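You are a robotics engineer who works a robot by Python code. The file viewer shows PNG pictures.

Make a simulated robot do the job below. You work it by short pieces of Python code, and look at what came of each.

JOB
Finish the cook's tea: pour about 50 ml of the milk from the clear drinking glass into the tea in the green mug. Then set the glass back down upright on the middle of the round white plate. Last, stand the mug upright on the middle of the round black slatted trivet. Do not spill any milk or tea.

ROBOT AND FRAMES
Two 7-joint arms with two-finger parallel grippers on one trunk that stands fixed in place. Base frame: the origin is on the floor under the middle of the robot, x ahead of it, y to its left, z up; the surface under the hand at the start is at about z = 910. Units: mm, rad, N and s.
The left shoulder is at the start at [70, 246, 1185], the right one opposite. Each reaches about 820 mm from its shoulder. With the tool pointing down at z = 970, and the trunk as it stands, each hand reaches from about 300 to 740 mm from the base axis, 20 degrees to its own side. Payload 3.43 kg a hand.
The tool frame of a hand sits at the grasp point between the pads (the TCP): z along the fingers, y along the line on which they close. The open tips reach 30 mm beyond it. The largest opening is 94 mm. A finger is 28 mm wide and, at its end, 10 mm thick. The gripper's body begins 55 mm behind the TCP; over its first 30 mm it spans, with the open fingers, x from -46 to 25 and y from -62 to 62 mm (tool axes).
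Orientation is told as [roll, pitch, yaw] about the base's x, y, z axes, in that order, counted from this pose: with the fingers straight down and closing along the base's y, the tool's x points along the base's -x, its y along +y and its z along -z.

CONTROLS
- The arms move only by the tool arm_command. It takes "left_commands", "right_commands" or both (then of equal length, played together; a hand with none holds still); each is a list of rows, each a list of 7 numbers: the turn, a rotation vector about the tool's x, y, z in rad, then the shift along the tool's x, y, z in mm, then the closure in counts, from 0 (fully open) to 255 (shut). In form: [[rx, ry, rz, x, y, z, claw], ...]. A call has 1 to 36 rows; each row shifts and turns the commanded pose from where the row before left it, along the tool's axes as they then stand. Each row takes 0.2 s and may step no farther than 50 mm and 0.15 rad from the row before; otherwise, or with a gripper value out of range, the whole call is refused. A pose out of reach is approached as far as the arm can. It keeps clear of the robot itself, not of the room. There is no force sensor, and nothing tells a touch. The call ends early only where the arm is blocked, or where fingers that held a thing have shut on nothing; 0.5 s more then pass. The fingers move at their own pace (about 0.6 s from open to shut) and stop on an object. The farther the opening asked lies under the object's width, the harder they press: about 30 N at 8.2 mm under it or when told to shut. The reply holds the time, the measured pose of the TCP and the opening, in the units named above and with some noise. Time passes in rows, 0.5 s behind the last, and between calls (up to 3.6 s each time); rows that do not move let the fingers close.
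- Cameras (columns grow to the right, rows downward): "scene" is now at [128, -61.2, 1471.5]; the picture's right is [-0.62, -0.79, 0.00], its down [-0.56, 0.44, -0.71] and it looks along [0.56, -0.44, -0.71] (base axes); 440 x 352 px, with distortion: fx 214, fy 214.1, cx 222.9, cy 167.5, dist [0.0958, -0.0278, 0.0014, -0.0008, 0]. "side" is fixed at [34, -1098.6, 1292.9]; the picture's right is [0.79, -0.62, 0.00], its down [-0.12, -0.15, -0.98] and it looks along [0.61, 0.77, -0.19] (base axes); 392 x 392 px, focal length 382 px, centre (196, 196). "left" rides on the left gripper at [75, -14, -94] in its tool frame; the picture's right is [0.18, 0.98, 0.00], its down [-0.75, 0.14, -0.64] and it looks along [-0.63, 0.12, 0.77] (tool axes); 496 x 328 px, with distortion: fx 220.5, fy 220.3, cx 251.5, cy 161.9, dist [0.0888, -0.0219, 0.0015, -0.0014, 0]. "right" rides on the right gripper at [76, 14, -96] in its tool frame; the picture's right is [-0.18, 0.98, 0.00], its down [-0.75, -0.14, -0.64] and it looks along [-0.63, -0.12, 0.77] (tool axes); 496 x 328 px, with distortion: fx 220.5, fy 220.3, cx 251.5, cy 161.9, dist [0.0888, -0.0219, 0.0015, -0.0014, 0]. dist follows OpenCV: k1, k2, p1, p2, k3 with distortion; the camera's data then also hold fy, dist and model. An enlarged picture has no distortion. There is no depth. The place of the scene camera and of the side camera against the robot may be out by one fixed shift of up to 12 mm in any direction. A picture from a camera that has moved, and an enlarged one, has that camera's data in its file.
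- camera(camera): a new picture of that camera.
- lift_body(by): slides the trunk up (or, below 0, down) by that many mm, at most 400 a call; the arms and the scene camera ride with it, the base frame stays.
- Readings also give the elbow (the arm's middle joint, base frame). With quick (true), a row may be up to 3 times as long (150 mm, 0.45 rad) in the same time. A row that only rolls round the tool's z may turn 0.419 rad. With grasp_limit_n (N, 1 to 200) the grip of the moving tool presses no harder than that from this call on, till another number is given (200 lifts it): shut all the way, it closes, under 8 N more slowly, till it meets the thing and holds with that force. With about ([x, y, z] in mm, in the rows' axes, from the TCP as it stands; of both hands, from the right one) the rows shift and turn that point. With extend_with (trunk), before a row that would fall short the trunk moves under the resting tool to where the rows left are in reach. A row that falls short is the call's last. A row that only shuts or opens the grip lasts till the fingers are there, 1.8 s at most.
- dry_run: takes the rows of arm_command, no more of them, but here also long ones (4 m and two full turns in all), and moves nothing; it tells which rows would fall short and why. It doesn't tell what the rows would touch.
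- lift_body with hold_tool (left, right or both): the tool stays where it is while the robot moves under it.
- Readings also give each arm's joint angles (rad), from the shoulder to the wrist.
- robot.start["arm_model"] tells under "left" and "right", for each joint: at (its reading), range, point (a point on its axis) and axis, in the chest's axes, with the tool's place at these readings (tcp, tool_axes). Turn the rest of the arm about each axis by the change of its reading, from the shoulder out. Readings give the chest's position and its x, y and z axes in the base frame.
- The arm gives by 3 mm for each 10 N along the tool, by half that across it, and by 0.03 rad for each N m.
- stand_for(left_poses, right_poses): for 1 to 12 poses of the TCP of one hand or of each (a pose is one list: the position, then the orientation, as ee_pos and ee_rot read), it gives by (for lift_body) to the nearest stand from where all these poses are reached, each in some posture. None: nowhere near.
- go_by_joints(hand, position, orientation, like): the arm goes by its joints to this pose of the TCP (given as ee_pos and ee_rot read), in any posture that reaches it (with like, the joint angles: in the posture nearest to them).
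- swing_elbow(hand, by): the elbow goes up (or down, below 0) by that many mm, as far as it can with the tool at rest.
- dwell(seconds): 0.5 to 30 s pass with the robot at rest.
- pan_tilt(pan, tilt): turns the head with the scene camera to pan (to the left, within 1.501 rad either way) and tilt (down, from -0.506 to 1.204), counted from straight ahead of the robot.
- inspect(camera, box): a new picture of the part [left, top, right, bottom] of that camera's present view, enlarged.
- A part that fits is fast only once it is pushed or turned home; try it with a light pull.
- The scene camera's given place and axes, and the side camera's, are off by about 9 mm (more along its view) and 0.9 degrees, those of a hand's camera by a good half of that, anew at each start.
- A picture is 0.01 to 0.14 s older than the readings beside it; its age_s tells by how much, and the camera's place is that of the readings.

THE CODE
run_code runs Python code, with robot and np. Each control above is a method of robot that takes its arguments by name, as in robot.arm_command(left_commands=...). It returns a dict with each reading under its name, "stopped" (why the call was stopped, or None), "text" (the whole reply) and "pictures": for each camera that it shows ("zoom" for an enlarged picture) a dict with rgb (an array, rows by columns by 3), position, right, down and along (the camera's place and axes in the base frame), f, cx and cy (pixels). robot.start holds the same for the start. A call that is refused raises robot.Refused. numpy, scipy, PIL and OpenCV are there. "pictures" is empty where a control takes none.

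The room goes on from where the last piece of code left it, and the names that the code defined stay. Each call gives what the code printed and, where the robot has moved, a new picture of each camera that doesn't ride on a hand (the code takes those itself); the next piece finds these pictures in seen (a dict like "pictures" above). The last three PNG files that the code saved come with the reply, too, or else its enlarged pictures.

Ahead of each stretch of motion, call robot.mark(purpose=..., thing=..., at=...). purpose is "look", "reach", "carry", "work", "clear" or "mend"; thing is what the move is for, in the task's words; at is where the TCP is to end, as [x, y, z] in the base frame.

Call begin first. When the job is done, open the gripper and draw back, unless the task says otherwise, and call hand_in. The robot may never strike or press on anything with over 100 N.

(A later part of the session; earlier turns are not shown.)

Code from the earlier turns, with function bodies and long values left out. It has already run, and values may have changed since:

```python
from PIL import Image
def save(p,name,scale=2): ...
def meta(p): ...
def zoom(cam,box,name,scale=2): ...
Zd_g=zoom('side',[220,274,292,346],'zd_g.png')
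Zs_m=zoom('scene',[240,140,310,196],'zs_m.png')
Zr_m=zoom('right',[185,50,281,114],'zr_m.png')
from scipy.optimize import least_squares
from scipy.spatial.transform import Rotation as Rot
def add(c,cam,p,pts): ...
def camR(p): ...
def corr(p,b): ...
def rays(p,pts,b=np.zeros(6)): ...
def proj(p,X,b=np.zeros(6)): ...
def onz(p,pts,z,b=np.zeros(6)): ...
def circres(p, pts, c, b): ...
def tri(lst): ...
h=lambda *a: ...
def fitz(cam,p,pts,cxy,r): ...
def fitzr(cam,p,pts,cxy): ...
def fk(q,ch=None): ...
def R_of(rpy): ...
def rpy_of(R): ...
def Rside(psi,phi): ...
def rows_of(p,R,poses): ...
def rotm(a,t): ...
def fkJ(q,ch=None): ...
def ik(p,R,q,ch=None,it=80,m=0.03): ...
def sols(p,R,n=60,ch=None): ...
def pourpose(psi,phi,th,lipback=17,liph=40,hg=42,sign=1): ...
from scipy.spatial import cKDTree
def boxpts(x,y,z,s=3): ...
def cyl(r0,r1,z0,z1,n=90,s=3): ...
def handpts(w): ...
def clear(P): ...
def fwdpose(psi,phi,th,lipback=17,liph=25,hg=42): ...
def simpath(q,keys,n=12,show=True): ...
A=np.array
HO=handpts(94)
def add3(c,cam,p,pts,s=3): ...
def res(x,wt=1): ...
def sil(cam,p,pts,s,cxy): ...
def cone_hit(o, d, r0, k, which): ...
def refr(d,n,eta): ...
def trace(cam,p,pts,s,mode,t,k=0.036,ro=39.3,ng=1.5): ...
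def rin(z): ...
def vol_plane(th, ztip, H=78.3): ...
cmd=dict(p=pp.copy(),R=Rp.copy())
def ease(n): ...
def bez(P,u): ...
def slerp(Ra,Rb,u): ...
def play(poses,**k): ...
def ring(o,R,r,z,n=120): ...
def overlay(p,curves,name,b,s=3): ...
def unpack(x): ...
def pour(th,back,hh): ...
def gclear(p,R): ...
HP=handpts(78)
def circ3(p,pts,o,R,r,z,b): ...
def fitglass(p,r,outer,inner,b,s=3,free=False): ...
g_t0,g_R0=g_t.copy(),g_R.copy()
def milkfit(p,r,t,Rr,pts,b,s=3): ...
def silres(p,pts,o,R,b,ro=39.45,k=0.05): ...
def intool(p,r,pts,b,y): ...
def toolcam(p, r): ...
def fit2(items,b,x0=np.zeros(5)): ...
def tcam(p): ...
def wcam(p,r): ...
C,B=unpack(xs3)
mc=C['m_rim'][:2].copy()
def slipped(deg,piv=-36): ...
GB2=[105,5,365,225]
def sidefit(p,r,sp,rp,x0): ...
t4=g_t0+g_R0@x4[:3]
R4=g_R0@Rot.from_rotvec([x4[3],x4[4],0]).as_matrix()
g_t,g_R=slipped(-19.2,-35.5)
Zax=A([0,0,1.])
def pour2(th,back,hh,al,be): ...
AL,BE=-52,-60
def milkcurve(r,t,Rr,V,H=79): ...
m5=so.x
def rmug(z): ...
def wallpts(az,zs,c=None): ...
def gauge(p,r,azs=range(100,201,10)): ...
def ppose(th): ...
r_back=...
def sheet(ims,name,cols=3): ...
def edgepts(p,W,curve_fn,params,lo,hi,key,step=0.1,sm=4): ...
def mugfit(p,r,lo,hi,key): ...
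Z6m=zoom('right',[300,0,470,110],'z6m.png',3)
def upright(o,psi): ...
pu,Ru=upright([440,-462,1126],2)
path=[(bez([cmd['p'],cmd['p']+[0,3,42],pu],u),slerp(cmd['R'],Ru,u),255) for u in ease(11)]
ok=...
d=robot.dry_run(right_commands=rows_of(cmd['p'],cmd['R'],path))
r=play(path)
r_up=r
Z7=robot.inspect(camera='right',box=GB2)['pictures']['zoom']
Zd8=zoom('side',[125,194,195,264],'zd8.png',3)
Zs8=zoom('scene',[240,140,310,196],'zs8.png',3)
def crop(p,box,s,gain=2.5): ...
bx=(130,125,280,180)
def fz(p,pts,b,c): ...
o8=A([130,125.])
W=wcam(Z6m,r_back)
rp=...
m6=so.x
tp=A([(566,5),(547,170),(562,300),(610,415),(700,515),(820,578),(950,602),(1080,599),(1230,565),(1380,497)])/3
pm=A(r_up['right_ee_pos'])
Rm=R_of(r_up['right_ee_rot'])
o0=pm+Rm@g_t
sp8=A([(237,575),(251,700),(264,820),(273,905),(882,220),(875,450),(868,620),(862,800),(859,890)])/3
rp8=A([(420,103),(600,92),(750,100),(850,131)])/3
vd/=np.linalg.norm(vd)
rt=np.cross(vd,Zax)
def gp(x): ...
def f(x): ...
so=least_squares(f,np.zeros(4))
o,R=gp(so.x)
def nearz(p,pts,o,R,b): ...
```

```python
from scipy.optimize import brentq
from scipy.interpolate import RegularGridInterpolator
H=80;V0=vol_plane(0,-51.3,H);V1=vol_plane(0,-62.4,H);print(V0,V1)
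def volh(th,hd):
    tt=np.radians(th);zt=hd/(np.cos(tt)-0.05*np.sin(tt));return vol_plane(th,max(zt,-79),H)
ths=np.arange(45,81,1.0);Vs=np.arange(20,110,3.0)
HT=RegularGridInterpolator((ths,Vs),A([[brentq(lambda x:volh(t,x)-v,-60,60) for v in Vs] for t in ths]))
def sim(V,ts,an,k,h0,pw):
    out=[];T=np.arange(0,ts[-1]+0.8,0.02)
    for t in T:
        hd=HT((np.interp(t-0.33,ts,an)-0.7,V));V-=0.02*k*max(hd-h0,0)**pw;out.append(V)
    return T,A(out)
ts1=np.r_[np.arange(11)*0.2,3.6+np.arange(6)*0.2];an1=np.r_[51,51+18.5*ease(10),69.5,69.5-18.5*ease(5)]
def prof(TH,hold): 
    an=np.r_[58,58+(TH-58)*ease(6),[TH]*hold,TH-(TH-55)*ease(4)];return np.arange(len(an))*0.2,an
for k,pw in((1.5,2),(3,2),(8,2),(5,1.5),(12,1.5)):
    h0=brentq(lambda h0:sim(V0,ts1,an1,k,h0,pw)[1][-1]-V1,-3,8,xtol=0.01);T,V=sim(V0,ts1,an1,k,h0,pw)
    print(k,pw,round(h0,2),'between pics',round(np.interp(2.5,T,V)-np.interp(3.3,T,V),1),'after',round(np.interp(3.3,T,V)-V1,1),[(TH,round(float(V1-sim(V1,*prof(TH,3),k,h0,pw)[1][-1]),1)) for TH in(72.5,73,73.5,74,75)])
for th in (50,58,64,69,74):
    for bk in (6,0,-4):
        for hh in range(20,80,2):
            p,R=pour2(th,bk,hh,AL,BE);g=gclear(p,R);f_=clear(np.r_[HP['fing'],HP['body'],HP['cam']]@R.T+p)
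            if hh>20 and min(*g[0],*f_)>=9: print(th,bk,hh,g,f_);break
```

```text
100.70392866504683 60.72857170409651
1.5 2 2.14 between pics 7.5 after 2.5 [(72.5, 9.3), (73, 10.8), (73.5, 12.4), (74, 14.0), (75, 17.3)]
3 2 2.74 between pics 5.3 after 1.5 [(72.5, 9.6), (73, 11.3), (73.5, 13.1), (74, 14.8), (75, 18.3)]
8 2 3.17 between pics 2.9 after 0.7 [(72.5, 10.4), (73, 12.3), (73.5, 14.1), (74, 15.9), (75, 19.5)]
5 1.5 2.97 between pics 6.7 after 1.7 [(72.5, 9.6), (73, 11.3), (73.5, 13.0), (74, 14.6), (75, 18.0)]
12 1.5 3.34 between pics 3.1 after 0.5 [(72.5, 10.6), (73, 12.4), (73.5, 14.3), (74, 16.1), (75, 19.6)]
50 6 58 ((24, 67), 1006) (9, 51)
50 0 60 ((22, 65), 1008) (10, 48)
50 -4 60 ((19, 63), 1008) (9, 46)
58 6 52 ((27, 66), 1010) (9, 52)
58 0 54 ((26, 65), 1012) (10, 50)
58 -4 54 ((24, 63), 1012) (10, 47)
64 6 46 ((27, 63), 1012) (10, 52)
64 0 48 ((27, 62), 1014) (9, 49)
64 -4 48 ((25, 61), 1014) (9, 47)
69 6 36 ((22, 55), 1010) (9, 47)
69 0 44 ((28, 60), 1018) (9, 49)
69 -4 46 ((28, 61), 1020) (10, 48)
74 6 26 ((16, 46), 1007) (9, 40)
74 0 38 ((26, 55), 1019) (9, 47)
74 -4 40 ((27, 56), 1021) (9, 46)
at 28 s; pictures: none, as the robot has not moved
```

```python
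def fingers(w):
    P=np.r_[boxpts((-14,14),(w/2,w/2+14.5),(-40,9)),boxpts((-14,14),(w/2,w/2+10),(9,30)),boxpts((-15,15),(w/2,w/2+17),(-55,-40))]
    return np.r_[P,P*[1,-1,1]]
HP['fing']=fingers(78.2)
AL2,BE2=-50,-56
def pp2(th): return pour2(th,np.interp(th,[50,58,66,75],[4,2,0,0]),np.interp(th,[50,58,64,69,74],[58,51,45,40,34]),AL2,BE2)
p58,R58=pp2(58);TH=72.8
ctrl=p58+[4,2,26]
pathA=[(bez([cmd['p'],ctrl,p58],u),slerp(cmd['R'],R58,u),255) for u in ease(13)]+[(*pp2(58+(TH-58)*u),255) for u in ease(6)]
p55,R55=pp2(55)
pathB=[(*pp2(t),255) for t in (69,62,55)]
for u in np.linspace(0,1,11)[1:]:
    w=1.3*u+0.4*u*u-0.7*u**3
    pathB.append((bez([p55,p55+[4,2,26],pu],w),slerp(R55,Ru,w),255))
cl=[min(*gclear(p,R)[0],*clear(np.r_[HP['fing'],HP['body'],HP['cam']]@R.T+p)) for p,R,_ in pathA+pathB];print(cl)
rows=rows_of(cmd['p'],cmd['R'],pathA+pathB);mx=max(np.linalg.norm(x[:3]) for x in rows);print(mx)
d=robot.dry_run(right_commands=rows);print(d['text'])
assert min(cl)>=8 and mx<0.15 and d['text'].startswith('every')
robot.mark(purpose='work',thing='milk from the clear drinking glass into the green mug',at=pathA[-1][0].round(1).tolist())
r=play(pathA);r_top=r
sdA=robot.inspect(camera='side',box=[110,228,210,328])['pictures']['zoom']
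r=play(pathB);r_up2=r
save(sdA,'top.png',2)
Z9=robot.inspect(camera='right',box=GB2)['pictures']['zoom']
overlay(tcam(Z9),[(ring(t4,R4,39.4,-0.7),'yellow')],'o9.png',B['hand'],2)
Zd9=zoom('side',[125,194,195,264],'zd9.png',3)
```

```text
[31, 31, 29, 27, 25, 22, 20, 22, 24, 20, 16, 13, 12, 12, 11, 11, 11, 11, 11, 11, 11, 13, 21, 23, 19, 21, 25, 28, 29, 31, 31, 32]
0.1319270641696917
every row is in reach
t 32.1 stopped None pos [ 384.5 -471.5 1071.8] err [-1.1 -0.4  1.7] roterr [-0.003  0.002  0.   ] w 77.9 q [2.555, 0.429, -0.848, 1.625, 1.436, -2.018, 2.892] elbow [226.3, -387.4, 1388.0] chest [0.8, -1.2, 1186.9]
t 35.4 stopped None pos [ 427.5 -462.3 1084.2] err [0.3 0.9 1.1] roterr [-0.     0.005  0.002] w 77.8 q [2.651, -0.166, -0.929, 2.306, 2.1, -1.155, 1.309] elbow [222.2, -221.3, 1433.3] chest [-0.6, -0.8, 1185.5]
zd9.png {'position': array([   34. , -1098.6,  1292.9]), 'right': array([ 0.787, -0.617,  0.   ]), 'down': array([-0.119, -0.151, -0.981]), 'along': array([ 0.606,  0.772, -0.192]), 'f': 2138.1, 'cx': 397.6, 'cy': 11.2, 'age_s': 0.079} (392, 392, 3)
at 35 s; pictures: scene, side, top.png, o9.png, zd9.png
```

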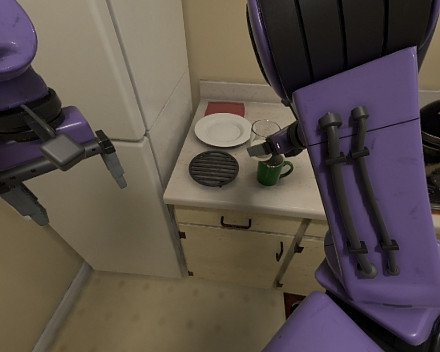

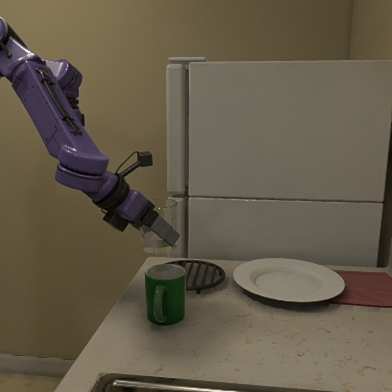

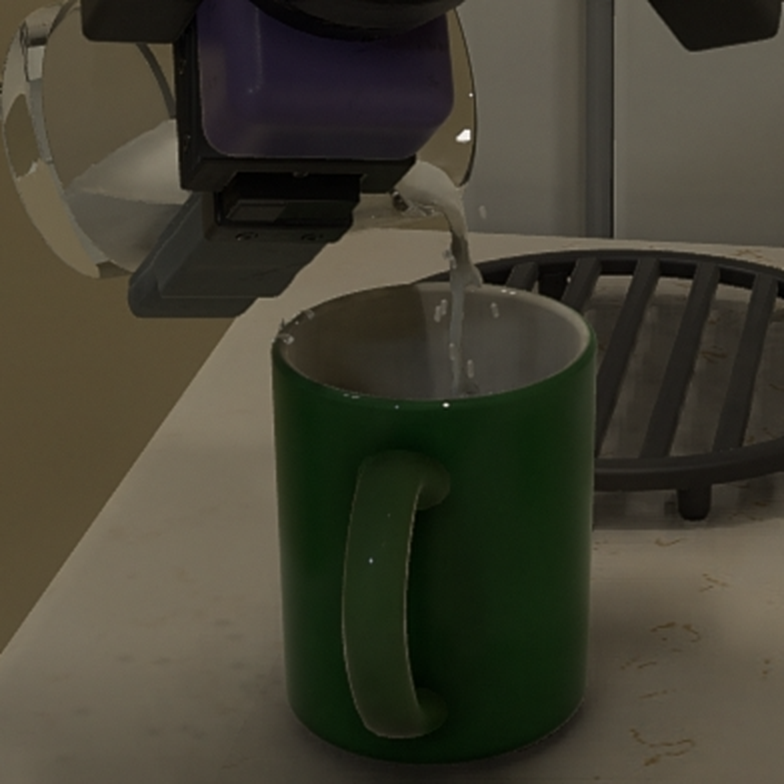

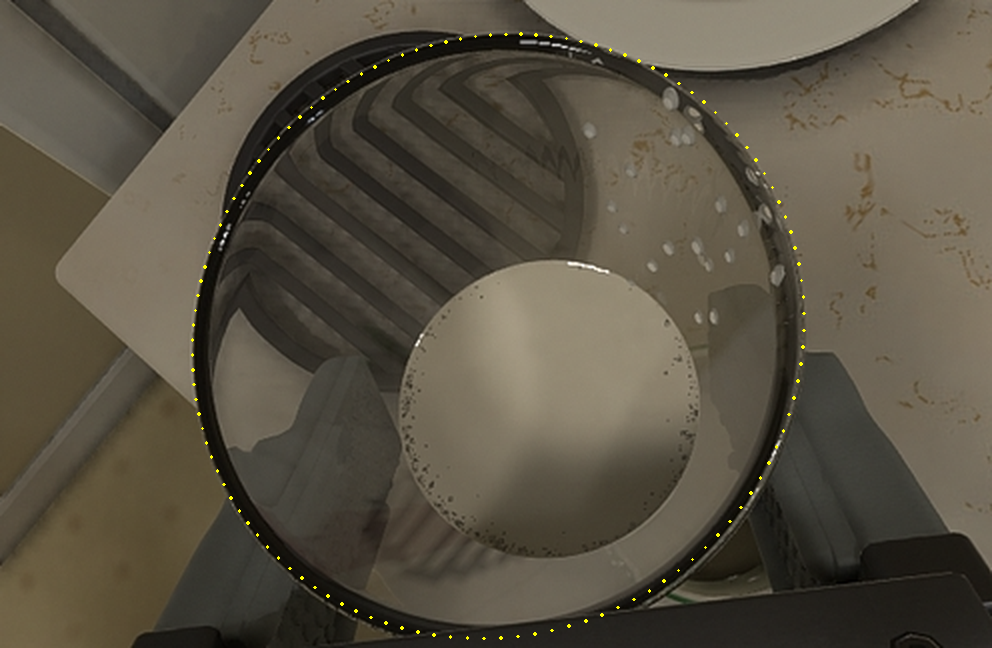

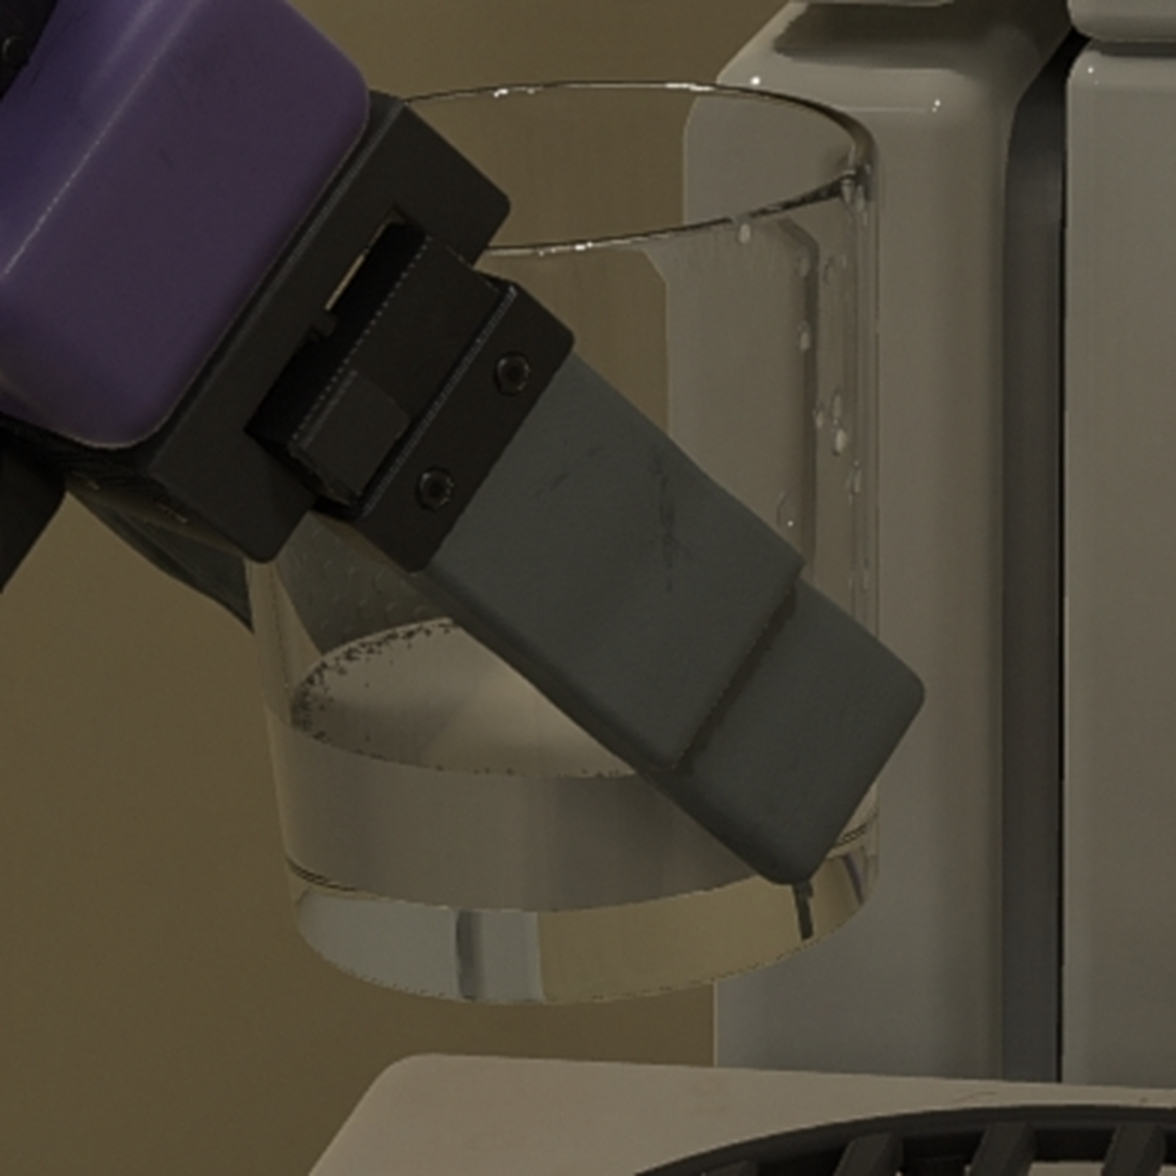

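```python
def sidelevel(p,r,sp,rp,ip,top,far):
    pm=A(r['right_ee_pos']);Rm=R_of(r['right_ee_rot']);o0=pm+Rm@g_t
    vd=np.r_[(o0-p['position'])[:2],0];vd/=np.linalg.norm(vd);rt=np.cross(vd,Zax)
    gp=lambda x:(o0+rt*x[0]+Zax*x[1],Rot.from_rotvec(vd*x[2]+rt*x[3]).as_matrix())
    def f(x):
        o,R=gp(x);return np.r_[silres(p,A(sp)/3,o,R,B['side']),circ3(p,A(rp)/3,o,R,38.1,-0.7,B['side'])-1.0,circ3(p,A(ip)/3,o,R,38.1,-0.7,B['side'])+1.0]
    so=least_squares(f,np.zeros(4));o,R=gp(so.x);print('axis',R[:,2],'slip',np.degrees(np.arcsin((Rm@g_R0).T@R[:,2])[:2]),so.fun.round(1))
    oc,D=rays(p,A(top+far)/3,B['side']);oc=R.T@(oc-o);out=[]
    for i,d in enumerate(D@R):
        X,n=cone_hit(oc,d,39.5,0.05,-1);d=refr(d,n,1/1.5);X,n=cone_hit(X,d,36.7,0.05,-1)
        if i>=len(top): d=refr(d,n,1.5);X,_=cone_hit(X,d,36.7,0.05,1)
        out.append(X@R[2])
    out=A(out);lv=(out[:len(top)].mean()+out[len(top):].mean())/2;print(out.round(1),'poured',V0-vol_plane(0,lv,80))
sidelevel(Zd8,r_up,sp8*3,rp8*3,[(520,243),(650,234),(780,212)],[(300,739),(400,759),(520,769),(600,768)],[(350,637),(425,617)])
sidelevel(Zd9,r_up2,[(246,566),(265,700),(281,820),(295,915),(877,210),(878,450),(878,620),(878,800),(879,870)],[(420,99),(600,82),(750,91),(845,120)],[(520,245),(650,234),(780,205)],[(320,741),(400,761),(520,775),(620,777)],[(360,638),(440,618)])
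Zs9=zoom('scene',[240,140,310,196],'zs9.png',3)
Image.fromarray(np.concatenate([crop(Zs8,bx,8),crop(Zs9,bx,8)],0)).save('cmp.png')
tt,RR=slipped(-21.5,-35.5)
overlay(tcam(Z9),[(ring(tt,RR,39.4,-0.7),'yellow')],'o9.png',B['hand'],3)
```

```text
axis [-0.024 -0.008  1.   ] slip [-20.393  -0.206] [ 0.6  0.3  0.1 -0.   0.2  0.3  0.1  0.1  0.1 -0.1  0.   0.3 -0.1  0.1 -0.1  0. ]
[-63.8 -63.  -63.1 -63.2 -62.8 -62.8] poured 42.23930717037737
axis [-0.061 -0.004  0.998] slip [-22.982  -0.096] [ 0.4  0.2  0.2  0.   0.1  0.2  0.2  0.2  0.3  0.   0.2  0.1 -0.2 -0.1  0.1  0.1]
[-64.3 -64.1 -64.5 -65.  -63.5 -63.6] poured 45.64535583806978
zs9.png {'position': array([ 128.5,  -61.7, 1471.2]), 'right': array([-0.617, -0.787,  0.   ]), 'down': array([-0.556,  0.436, -0.708]), 'along': array([ 0.557, -0.436, -0.707]), 'f': 1342.8, 'cx': -103.2, 'cy': 172.2, 'age_s': 0.099} (351, 440, 3)
at 35 s; pictures: zs9.png, cmp.png, o9.png
```

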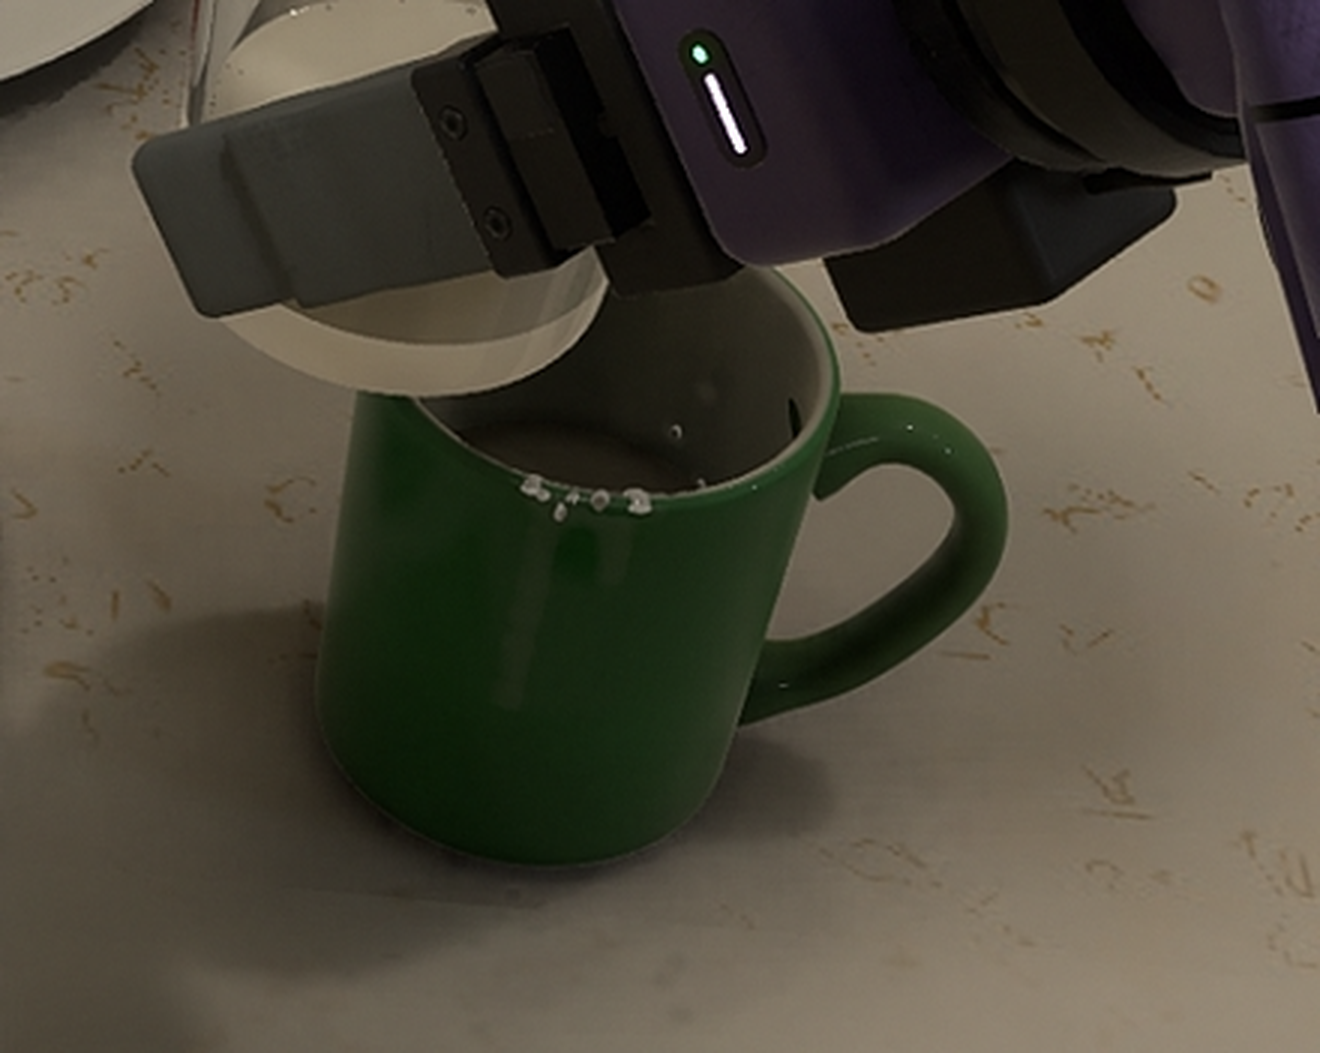

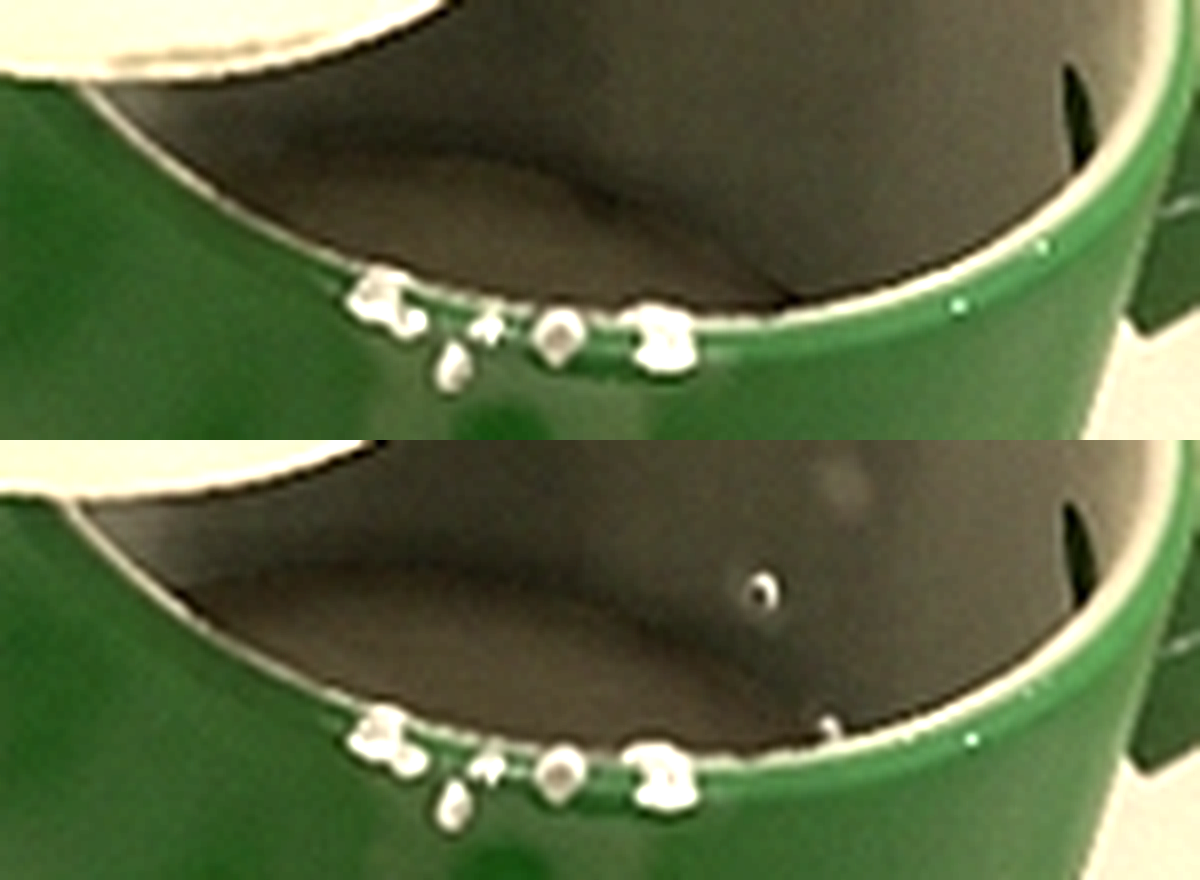

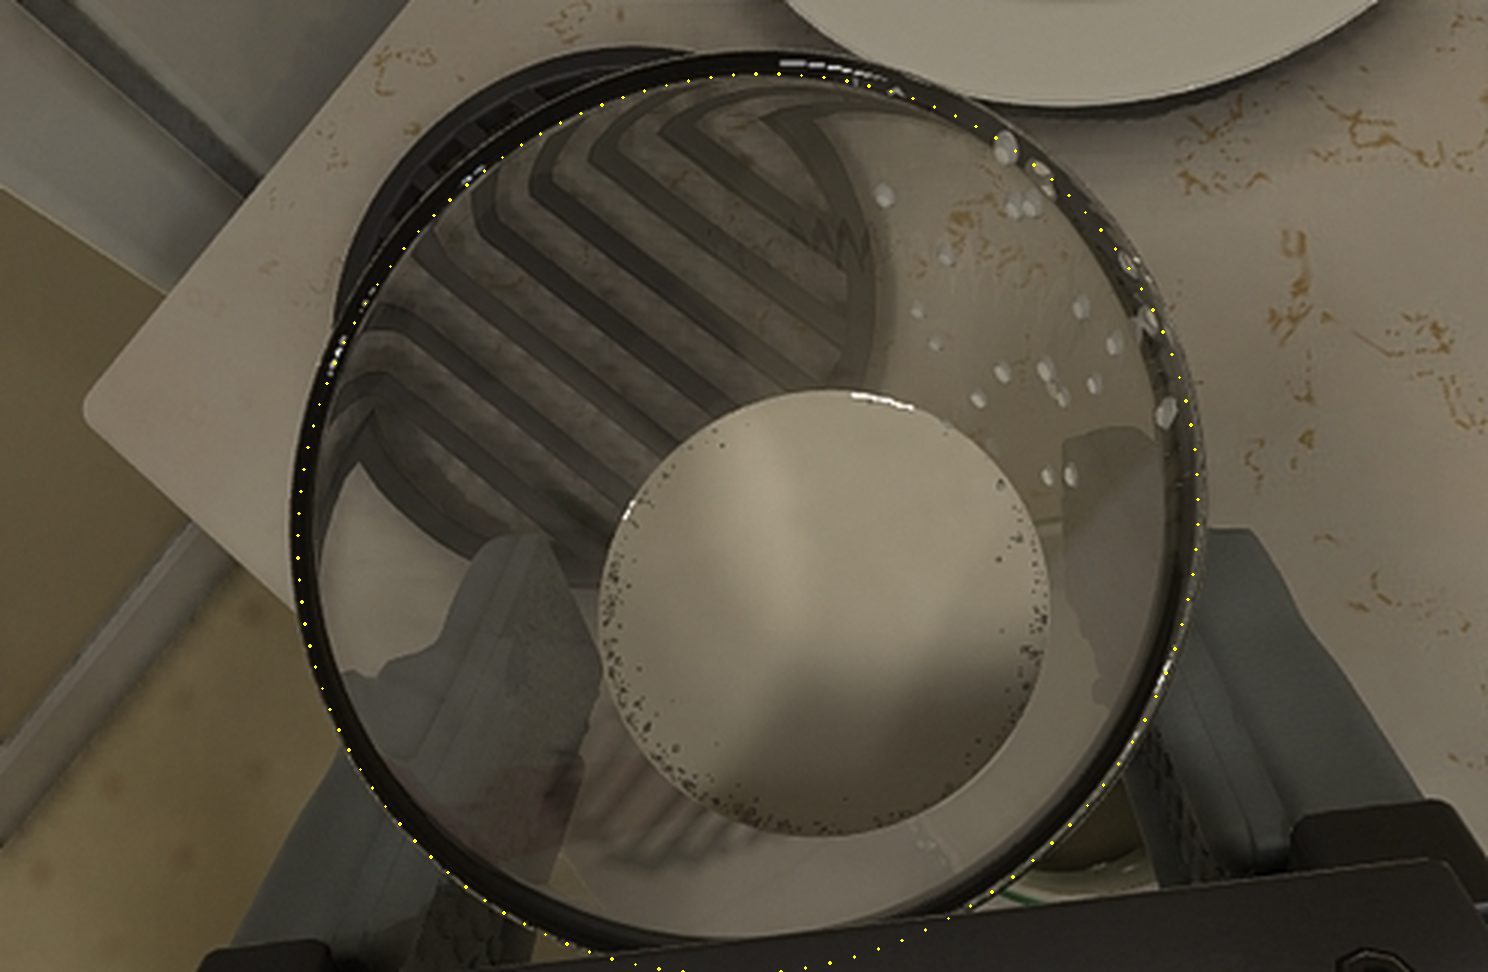

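```python
g_t,g_R=slipped(-22.4,-35.5)
ppl,Rpl=upright([735.5,-558,998.4+3.5],-8)
path=[(bez([cmd['p'],cmd['p']+[150,-30,8],ppl+[0,0,125],ppl+[0,0,9]],u),slerp(cmd['R'],Rpl,min(1,u*1.2)),255) for u in ease(16)]
path+=[(ppl+[0,0,z],Rpl,255) for z in (6,3.5,1.5,0)]
allH=np.concatenate(list(HP.values()))
for p,R,_ in path: print(p.round(0),gclear(p,R),clear(allH@R.T+p))
simpath(A(r['right_joint angles']),[('%d'%i,*path[i][:2]) for i in (5,10,15,19)])
rows=rows_of(cmd['p'],cmd['R'],path);d=robot.dry_run(right_commands=rows);print(d['text'])
assert d['text'].startswith('every') and min(min(*gclear(p,R)[0],*clear(allH@R.T+p)) for p,R,_ in path)>20
robot.mark(purpose='carry',thing='clear drinking glass',at=ppl.round(1).tolist())
r=play(path);r_pl=r
Z10=robot.inspect(camera='right',box=GB2)['pictures']['zoom']
R10=robot.camera(camera='right')['pictures']['right'];save(R10,'r10.png')
Zd10=zoom('side',[228,200,350,322],'zd10.png',3)
Zs10=zoom('scene',[186,90,262,150],'zs10.png',3)
```

```text
[ 432. -464. 1083.] ((30, 63), 1034) (52, 76)
[ 447. -467. 1084.] ((31, 68), 1035) (50, 84)
[ 469. -472. 1085.] ((32, 78), 1036) (52, 91)
[ 497. -479. 1085.] ((34, 95), 1036) (65, 96)
[ 529. -488. 1085.] ((51, 118), 1036) (85, 108)
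[ 564. -499. 1083.] ((79, 146), 1034) (87, 127)
[ 598. -510. 1079.] ((111, 176), 1031) (99, 144)
[ 631. -521. 1072.] ((142, 205), 1024) (113, 162)
[ 660. -532. 1062.] ((170, 231), 1014) (126, 173)
[ 683. -541. 1049.] ((193, 253), 1001) (130, 181)
[ 701. -548. 1033.] ((211, 270), 985) (132, 183)
[ 712. -553. 1015.] ((222, 281), 967) (129, 180)
[ 719. -555.  998.] ((229, 287), 950) (122, 173)
[ 722. -557.  983.] ((231, 289), 935) (113, 164)
[ 722. -557.  973.] ((231, 289), 924) (107, 157)
[ 722. -557.  969.] ((231, 289), 921) (104, 155)
[ 722. -557.  966.] ((231, 289), 918) (102, 153)
[ 722. -557.  963.] ((231, 289), 915) (100, 151)
[ 722. -557.  961.] ((231, 289), 913) (99, 149)
[ 722. -557.  960.] ((231, 289), 912) (98, 148)
  5        [ 2.4  -0.08 -0.83  1.81  2.02 -0.97  1.63] [ 280. -245. 1387.] 0.0 0.24
  10       [ 1.95  0.13 -0.84  1.02  1.8  -0.83  2.15] [ 342. -305. 1272.] 0.0 0.24
  15       [ 1.73  0.22 -0.82  0.76  1.79 -0.77  2.23] [ 347. -331. 1209.] 0.0 0.24
  19       [ 1.71  0.23 -0.81  0.74  1.8  -0.76  2.22] [ 347. -333. 1203.] 0.0 0.24
every row is in reach
t 39.6 stopped None pos [ 721.5 -555.4  961.3] err [-0.8  1.5  1.5] roterr [ 0.002 -0.001  0.002] w 77.8 q [1.724, 0.227, -0.799, 0.761, 1.789, -0.754, 2.21] elbow [345.7, -333.9, 1206.7] chest [-0.4, -0.9, 1185.5]
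zd10.png {'position': array([   34. , -1098.6,  1292.9]), 'right': array([ 0.787, -0.617,  0.   ]), 'down': array([-0.119, -0.151, -0.981]), 'along': array([ 0.606,  0.772, -0.192]), 'f': 1226.8, 'cx': -102.8, 'cy': -12.9, 'age_s': 0.084} (392, 392, 3)
zs10.png {'position': array([ 128.7,  -61.8, 1471.2]), 'right': array([-0.617, -0.787,  0.   ]), 'down': array([-0.556,  0.436, -0.707]), 'along': array([ 0.557, -0.436, -0.707]), 'f': 1244.0, 'cx': 213.4, 'cy': 448.7, 'age_s': 0.104} (351, 440, 3)
at 40 s; pictures: scene, side, r10.png, zd10.png, zs10.png
```

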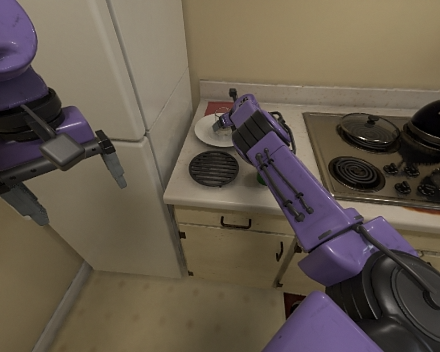

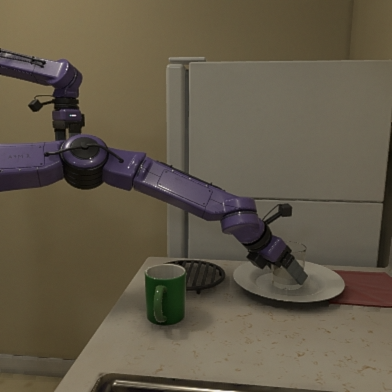

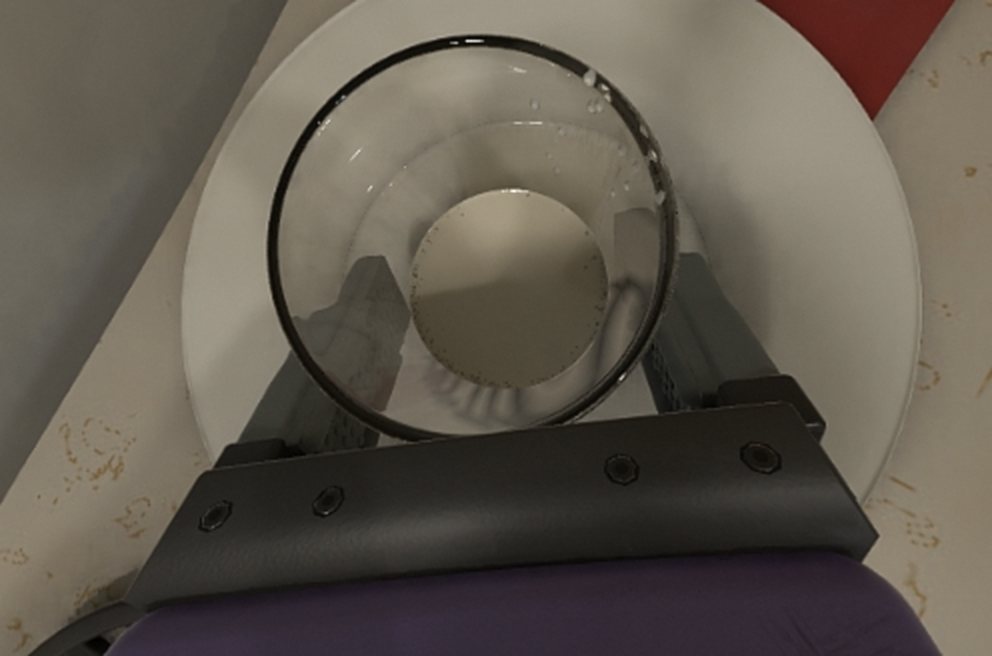

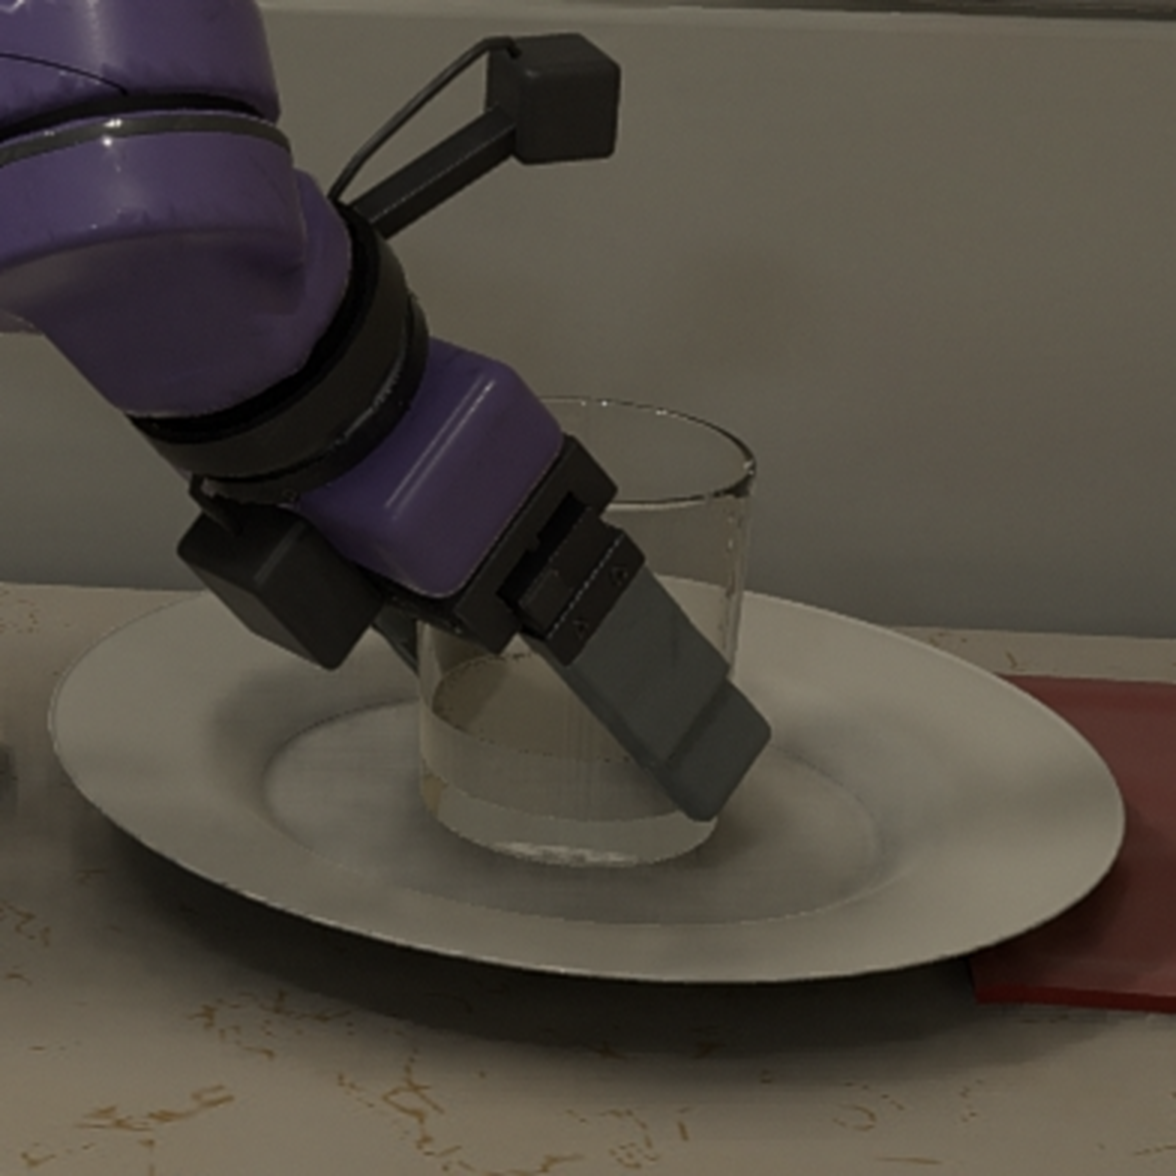

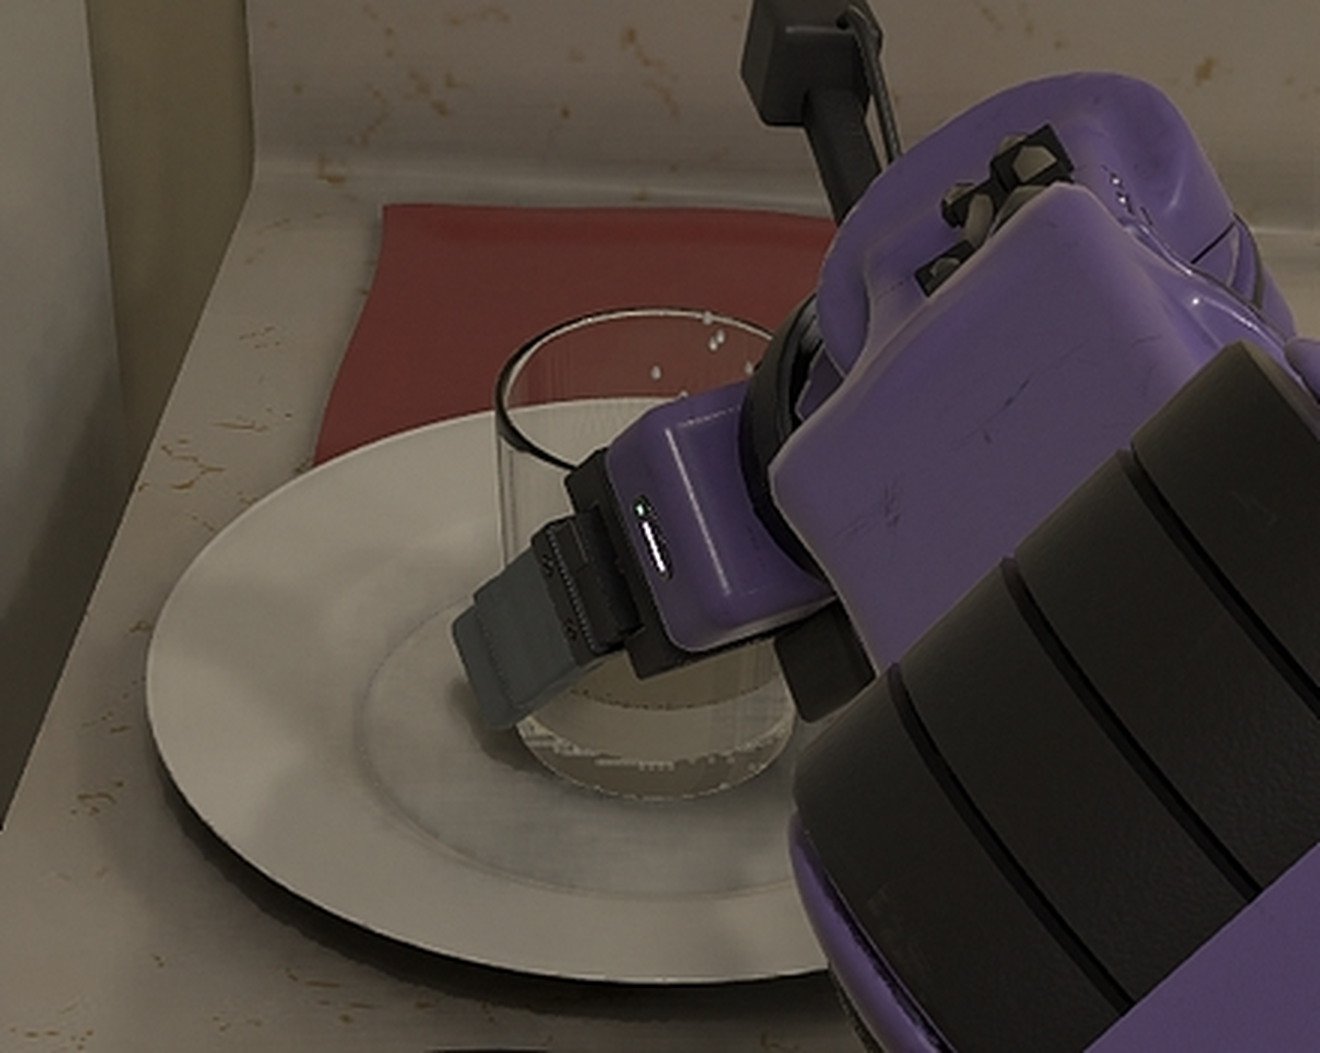

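```python
HO['fing']=fingers(94);allO=np.concatenate(list(HO.values()))
Tg=cKDTree(cyl(37,40.5,912,1003,180,1.5)+[735,-557,0])
mcg=A([428.3,-505.0]);Rmg=Rside(15,90);pab=np.r_[mcg,1058]
pb=ppl-Rpl[:,2]*150
path=[(bez([ppl,pb,A([470,-512,1100.]),pab],u),slerp(Rpl,Rmg,(lambda w:w*w*(3-2*w))(np.clip((u-0.15)/0.85,0,1))),0) for u in ease(17)]
cl=[(round(Tg.query(allO@R.T+p)[0].min()),min(clear(allO@R.T+p))) for p,R,_ in path];print(cl)
full=[(ppl,Rpl,0)]+path
rows=rows_of(cmd['p'],cmd['R'],full);mx=max(np.linalg.norm(x[:3]) for x in rows);print(mx)
d=robot.dry_run(right_commands=rows_of(cmd['p'],cmd['R'],full+[(np.r_[mcg,985],Rmg,0),(A([500,-445,1040.]),Rmg,0),(A([576,-386,1000.]),Rmg,0),(A([576,-386,1130.]),Rmg,0)]));print(d['text'])
assert mx<0.15 and min(c[0] for c in cl)>=5 and min(c[1] for c in cl)>15 and d['text'].startswith('every')
robot.mark(purpose='clear',thing='clear drinking glass',at=(ppl-Rpl[:,2]*90).round(1).tolist())
r=play(full[:1])
assert r['right_width']>92
robot.mark(purpose='reach',thing='green mug',at=[428.3,-505,985])
r=play(path);r_ab=r
R11=robot.camera(camera='right')['pictures']['right'];save(R11,'r11.png',3)
Zd11=zoom('side',[258,230,323,295],'zd11.png',3)
Zd11m=zoom('side',[115,215,215,335],'zd11m.png',2)
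```

```text
[(6, 98), (6, 97), (7, 96), (14, 93), (30, 90), (54, 89), (82, 84), (111, 84), (139, 76), (164, 52), (186, 41), (204, 38), (206, 36), (206, 32), (206, 29), (207, 26), (207, 25)]
0.13299333274395816
every row is in reach
t 40.1 stopped None pos [ 721.7 -556.   960.9] err [-0.6  0.9  1.1] roterr [ 0.002 -0.001  0.002] w 93.9 q [1.724, 0.227, -0.798, 0.763, 1.789, -0.752, 2.208] elbow [345.7, -333.9, 1206.7] chest [-1.0, -0.5, 1185.5]
t 44.1 stopped None pos [ 428.9 -504.9 1059.7] err [0.6 0.1 1.7] roterr [ 0.001 -0.003  0.001] w 93.9 q [2.269, -0.201, -1.052, 1.754, 1.307, -1.396, 2.044] elbow [298.1, -213.1, 1360.1] chest [-1.0, -0.6, 1185.3]
zd11.png {'position': array([   34. , -1098.6,  1292.9]), 'right': array([ 0.787, -0.617,  0.   ]), 'down': array([-0.119, -0.151, -0.981]), 'along': array([ 0.606,  0.772, -0.192]), 'f': 2302.6, 'cx': -373.9, 'cy': -205.0, 'age_s': 0.088} (392, 392, 3)
zd11m.png {'position': array([   34. , -1098.6,  1292.9]), 'right': array([ 0.787, -0.617,  0.   ]), 'down': array([-0.119, -0.151, -0.981]), 'along': array([ 0.606,  0.772, -0.192]), 'f': 1247.2, 'cx': 297.3, 'cy': -62.1, 'age_s': 0.088} (392, 392, 3)
at 44 s; pictures: scene, side, r11.png, zd11.png, zd11m.png
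```

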